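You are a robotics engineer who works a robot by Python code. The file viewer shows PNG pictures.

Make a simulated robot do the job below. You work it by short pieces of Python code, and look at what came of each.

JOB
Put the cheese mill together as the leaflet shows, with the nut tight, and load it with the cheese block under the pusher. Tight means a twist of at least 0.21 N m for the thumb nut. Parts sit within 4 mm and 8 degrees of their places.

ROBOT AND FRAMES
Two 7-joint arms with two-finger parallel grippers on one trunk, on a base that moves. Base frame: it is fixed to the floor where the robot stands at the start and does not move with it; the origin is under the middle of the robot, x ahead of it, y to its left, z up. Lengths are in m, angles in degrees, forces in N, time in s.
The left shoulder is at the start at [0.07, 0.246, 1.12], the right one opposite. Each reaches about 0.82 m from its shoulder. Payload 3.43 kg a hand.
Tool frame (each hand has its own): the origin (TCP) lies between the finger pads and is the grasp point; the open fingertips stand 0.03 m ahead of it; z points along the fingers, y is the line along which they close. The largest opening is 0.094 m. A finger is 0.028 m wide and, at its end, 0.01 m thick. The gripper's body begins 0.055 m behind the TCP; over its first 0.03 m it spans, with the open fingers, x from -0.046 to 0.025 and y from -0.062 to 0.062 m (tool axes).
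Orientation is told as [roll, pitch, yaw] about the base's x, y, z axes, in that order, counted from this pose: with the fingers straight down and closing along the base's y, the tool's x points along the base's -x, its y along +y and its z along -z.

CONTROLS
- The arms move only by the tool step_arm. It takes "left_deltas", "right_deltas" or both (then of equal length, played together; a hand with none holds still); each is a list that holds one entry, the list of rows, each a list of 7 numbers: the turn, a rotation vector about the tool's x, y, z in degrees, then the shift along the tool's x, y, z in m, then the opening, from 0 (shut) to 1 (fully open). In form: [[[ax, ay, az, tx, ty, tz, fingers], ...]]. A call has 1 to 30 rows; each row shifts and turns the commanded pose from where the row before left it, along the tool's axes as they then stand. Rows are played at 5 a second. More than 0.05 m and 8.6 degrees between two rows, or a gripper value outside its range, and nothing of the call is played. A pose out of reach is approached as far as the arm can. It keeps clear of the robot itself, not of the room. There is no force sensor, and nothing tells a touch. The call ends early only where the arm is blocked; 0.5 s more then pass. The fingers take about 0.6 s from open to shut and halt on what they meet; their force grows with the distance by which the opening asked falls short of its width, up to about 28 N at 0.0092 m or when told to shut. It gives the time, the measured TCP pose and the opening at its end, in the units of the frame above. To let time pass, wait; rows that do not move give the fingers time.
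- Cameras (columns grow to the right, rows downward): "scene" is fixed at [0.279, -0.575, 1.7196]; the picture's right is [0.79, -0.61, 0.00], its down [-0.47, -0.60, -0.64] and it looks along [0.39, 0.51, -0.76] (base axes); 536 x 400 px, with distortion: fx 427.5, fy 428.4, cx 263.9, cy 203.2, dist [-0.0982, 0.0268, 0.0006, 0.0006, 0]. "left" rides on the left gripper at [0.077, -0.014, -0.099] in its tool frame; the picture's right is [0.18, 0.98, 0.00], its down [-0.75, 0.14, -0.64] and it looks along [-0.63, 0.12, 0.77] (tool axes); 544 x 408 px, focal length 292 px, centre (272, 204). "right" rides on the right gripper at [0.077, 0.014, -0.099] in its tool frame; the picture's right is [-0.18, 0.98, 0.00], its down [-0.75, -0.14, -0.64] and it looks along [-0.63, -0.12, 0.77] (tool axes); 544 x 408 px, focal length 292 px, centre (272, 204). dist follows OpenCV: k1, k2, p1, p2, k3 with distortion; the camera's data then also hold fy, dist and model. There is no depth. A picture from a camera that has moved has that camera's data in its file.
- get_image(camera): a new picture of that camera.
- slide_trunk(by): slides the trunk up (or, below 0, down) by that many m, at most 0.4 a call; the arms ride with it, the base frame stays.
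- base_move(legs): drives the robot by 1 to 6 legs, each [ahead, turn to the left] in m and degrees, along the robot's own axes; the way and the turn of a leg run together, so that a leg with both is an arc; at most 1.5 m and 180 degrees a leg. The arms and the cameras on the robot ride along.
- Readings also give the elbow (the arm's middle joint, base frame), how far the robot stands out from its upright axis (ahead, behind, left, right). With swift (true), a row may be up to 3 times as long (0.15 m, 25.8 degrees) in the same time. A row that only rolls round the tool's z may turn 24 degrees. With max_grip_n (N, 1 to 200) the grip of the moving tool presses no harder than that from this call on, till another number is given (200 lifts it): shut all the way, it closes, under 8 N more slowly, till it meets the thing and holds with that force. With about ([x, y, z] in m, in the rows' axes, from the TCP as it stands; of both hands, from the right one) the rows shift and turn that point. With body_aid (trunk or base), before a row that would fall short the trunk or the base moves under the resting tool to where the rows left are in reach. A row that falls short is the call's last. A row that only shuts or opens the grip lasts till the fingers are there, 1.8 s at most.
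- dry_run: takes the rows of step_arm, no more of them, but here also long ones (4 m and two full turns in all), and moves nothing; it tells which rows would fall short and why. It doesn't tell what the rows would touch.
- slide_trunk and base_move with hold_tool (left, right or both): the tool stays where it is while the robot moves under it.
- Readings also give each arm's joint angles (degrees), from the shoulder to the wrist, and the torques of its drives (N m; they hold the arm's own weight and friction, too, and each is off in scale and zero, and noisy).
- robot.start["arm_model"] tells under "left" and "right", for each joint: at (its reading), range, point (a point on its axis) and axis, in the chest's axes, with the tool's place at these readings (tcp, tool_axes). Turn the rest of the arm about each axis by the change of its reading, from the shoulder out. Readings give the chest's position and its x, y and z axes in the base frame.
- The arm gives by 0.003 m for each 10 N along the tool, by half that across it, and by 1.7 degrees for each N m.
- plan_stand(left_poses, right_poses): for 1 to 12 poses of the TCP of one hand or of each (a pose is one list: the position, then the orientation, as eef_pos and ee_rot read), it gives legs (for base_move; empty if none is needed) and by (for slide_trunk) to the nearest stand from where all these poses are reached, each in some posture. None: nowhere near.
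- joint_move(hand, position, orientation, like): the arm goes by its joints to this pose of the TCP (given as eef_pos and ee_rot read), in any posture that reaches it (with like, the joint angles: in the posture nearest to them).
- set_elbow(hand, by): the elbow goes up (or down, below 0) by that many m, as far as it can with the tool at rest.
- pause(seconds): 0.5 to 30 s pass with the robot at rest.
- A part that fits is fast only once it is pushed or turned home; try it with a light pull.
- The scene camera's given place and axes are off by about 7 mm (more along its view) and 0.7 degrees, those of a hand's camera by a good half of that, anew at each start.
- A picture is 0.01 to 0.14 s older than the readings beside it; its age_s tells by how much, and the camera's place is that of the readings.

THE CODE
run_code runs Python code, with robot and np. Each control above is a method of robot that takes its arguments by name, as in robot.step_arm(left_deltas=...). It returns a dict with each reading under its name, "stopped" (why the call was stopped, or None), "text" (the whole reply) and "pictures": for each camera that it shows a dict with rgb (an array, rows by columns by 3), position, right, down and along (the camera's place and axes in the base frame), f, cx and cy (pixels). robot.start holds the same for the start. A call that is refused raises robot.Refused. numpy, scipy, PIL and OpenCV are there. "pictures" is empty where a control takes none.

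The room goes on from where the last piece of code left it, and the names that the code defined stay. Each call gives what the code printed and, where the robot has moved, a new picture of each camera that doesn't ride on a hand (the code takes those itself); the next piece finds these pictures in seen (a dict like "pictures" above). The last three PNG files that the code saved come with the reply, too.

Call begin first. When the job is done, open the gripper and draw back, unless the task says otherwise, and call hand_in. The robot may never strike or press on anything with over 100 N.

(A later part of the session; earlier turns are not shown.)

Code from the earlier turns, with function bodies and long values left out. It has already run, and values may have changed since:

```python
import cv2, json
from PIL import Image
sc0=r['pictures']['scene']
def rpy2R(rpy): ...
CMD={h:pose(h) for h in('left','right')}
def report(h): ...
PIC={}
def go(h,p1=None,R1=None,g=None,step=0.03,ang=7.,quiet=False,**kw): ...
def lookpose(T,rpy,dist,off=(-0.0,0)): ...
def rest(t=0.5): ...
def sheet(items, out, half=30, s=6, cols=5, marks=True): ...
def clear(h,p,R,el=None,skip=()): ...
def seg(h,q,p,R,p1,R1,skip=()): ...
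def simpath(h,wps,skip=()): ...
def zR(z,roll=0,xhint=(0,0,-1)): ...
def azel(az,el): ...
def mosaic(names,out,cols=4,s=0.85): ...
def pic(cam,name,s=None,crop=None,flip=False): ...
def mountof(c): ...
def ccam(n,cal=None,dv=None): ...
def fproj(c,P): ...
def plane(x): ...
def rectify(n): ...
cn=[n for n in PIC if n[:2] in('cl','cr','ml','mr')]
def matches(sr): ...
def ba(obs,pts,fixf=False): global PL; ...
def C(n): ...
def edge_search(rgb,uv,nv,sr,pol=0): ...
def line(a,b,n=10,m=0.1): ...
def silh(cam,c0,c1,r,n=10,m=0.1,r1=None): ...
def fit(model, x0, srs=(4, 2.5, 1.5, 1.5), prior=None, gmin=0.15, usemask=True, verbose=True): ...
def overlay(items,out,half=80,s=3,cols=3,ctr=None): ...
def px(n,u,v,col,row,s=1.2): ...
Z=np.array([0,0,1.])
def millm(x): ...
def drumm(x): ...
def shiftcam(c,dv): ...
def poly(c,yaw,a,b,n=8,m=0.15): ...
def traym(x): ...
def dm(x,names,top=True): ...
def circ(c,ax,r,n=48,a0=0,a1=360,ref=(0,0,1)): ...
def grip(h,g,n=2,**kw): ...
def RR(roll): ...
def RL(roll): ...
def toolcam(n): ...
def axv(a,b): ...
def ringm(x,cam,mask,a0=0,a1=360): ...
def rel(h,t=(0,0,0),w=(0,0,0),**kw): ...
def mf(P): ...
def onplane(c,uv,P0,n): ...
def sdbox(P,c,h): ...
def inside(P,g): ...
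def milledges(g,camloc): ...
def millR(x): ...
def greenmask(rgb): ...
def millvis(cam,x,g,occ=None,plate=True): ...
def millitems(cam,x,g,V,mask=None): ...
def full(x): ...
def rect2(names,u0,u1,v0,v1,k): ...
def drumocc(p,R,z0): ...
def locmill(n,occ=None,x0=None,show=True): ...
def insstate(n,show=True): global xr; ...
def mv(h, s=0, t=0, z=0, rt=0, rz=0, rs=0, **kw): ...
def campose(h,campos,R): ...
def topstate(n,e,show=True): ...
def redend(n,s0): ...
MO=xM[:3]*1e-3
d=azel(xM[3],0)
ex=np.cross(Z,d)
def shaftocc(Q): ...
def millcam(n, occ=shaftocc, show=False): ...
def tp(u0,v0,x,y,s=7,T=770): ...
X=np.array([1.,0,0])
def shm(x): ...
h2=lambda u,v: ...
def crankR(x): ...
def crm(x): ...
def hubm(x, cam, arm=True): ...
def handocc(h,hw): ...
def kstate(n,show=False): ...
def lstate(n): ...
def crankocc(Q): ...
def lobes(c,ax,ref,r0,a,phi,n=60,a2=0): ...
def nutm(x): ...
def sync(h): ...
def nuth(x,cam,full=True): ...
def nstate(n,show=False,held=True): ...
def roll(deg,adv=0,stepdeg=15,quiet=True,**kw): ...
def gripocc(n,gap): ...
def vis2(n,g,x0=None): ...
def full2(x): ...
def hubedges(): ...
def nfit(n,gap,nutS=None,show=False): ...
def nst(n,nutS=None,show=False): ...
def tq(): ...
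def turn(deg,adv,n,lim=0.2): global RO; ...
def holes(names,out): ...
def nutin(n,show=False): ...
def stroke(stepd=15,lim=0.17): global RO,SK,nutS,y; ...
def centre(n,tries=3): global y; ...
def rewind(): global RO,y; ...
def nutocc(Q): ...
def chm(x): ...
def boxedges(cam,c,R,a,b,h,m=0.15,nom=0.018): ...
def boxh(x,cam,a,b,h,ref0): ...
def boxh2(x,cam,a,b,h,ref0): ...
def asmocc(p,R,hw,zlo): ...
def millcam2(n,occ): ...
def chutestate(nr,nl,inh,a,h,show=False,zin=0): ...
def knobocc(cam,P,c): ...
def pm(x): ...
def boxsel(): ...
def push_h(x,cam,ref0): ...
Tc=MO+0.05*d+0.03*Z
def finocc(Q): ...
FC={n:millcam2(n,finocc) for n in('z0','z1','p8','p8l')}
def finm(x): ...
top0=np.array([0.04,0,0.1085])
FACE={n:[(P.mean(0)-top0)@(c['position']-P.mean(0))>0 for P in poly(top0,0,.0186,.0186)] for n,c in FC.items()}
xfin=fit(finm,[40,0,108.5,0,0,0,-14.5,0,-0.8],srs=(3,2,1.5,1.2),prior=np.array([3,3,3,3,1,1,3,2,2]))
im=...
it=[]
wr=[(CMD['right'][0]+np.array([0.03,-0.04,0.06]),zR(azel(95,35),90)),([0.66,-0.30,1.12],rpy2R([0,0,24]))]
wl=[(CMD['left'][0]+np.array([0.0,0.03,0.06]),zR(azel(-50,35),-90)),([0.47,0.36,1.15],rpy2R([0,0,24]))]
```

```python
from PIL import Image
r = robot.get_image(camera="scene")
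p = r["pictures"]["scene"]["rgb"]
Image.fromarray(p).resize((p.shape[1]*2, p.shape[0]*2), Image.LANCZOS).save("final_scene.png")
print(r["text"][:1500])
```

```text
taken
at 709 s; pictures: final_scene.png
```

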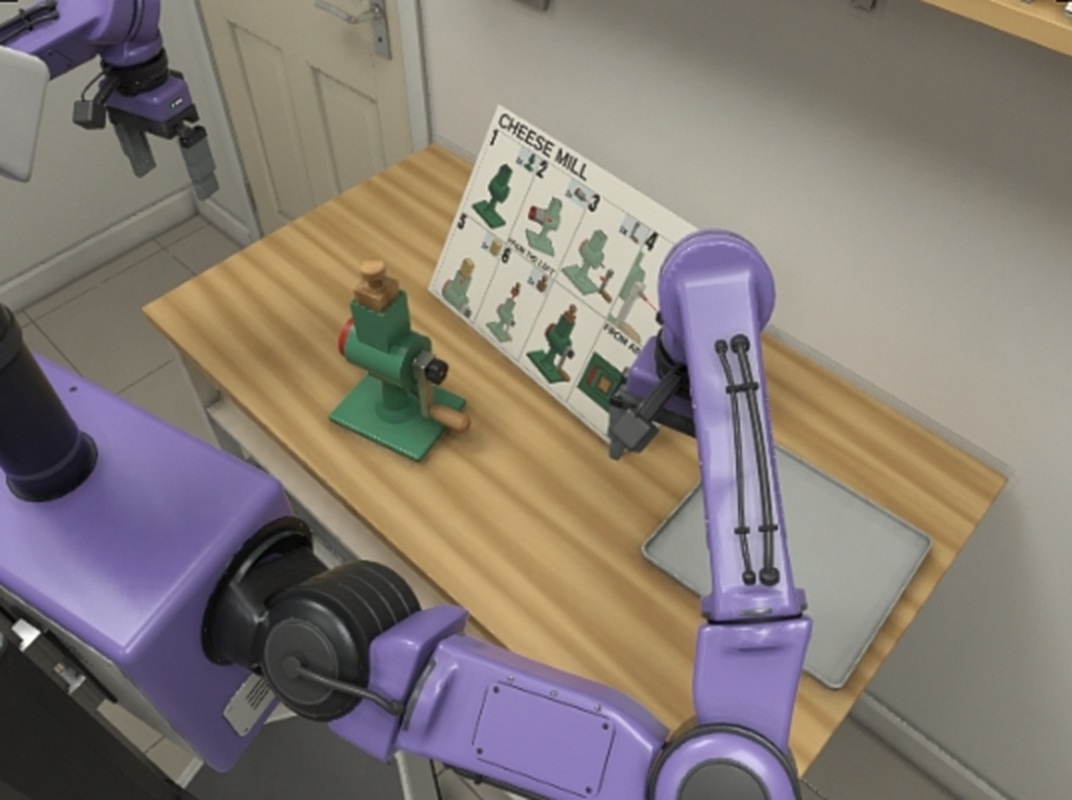

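Request:
hand_in()

```text
Handed in.
```

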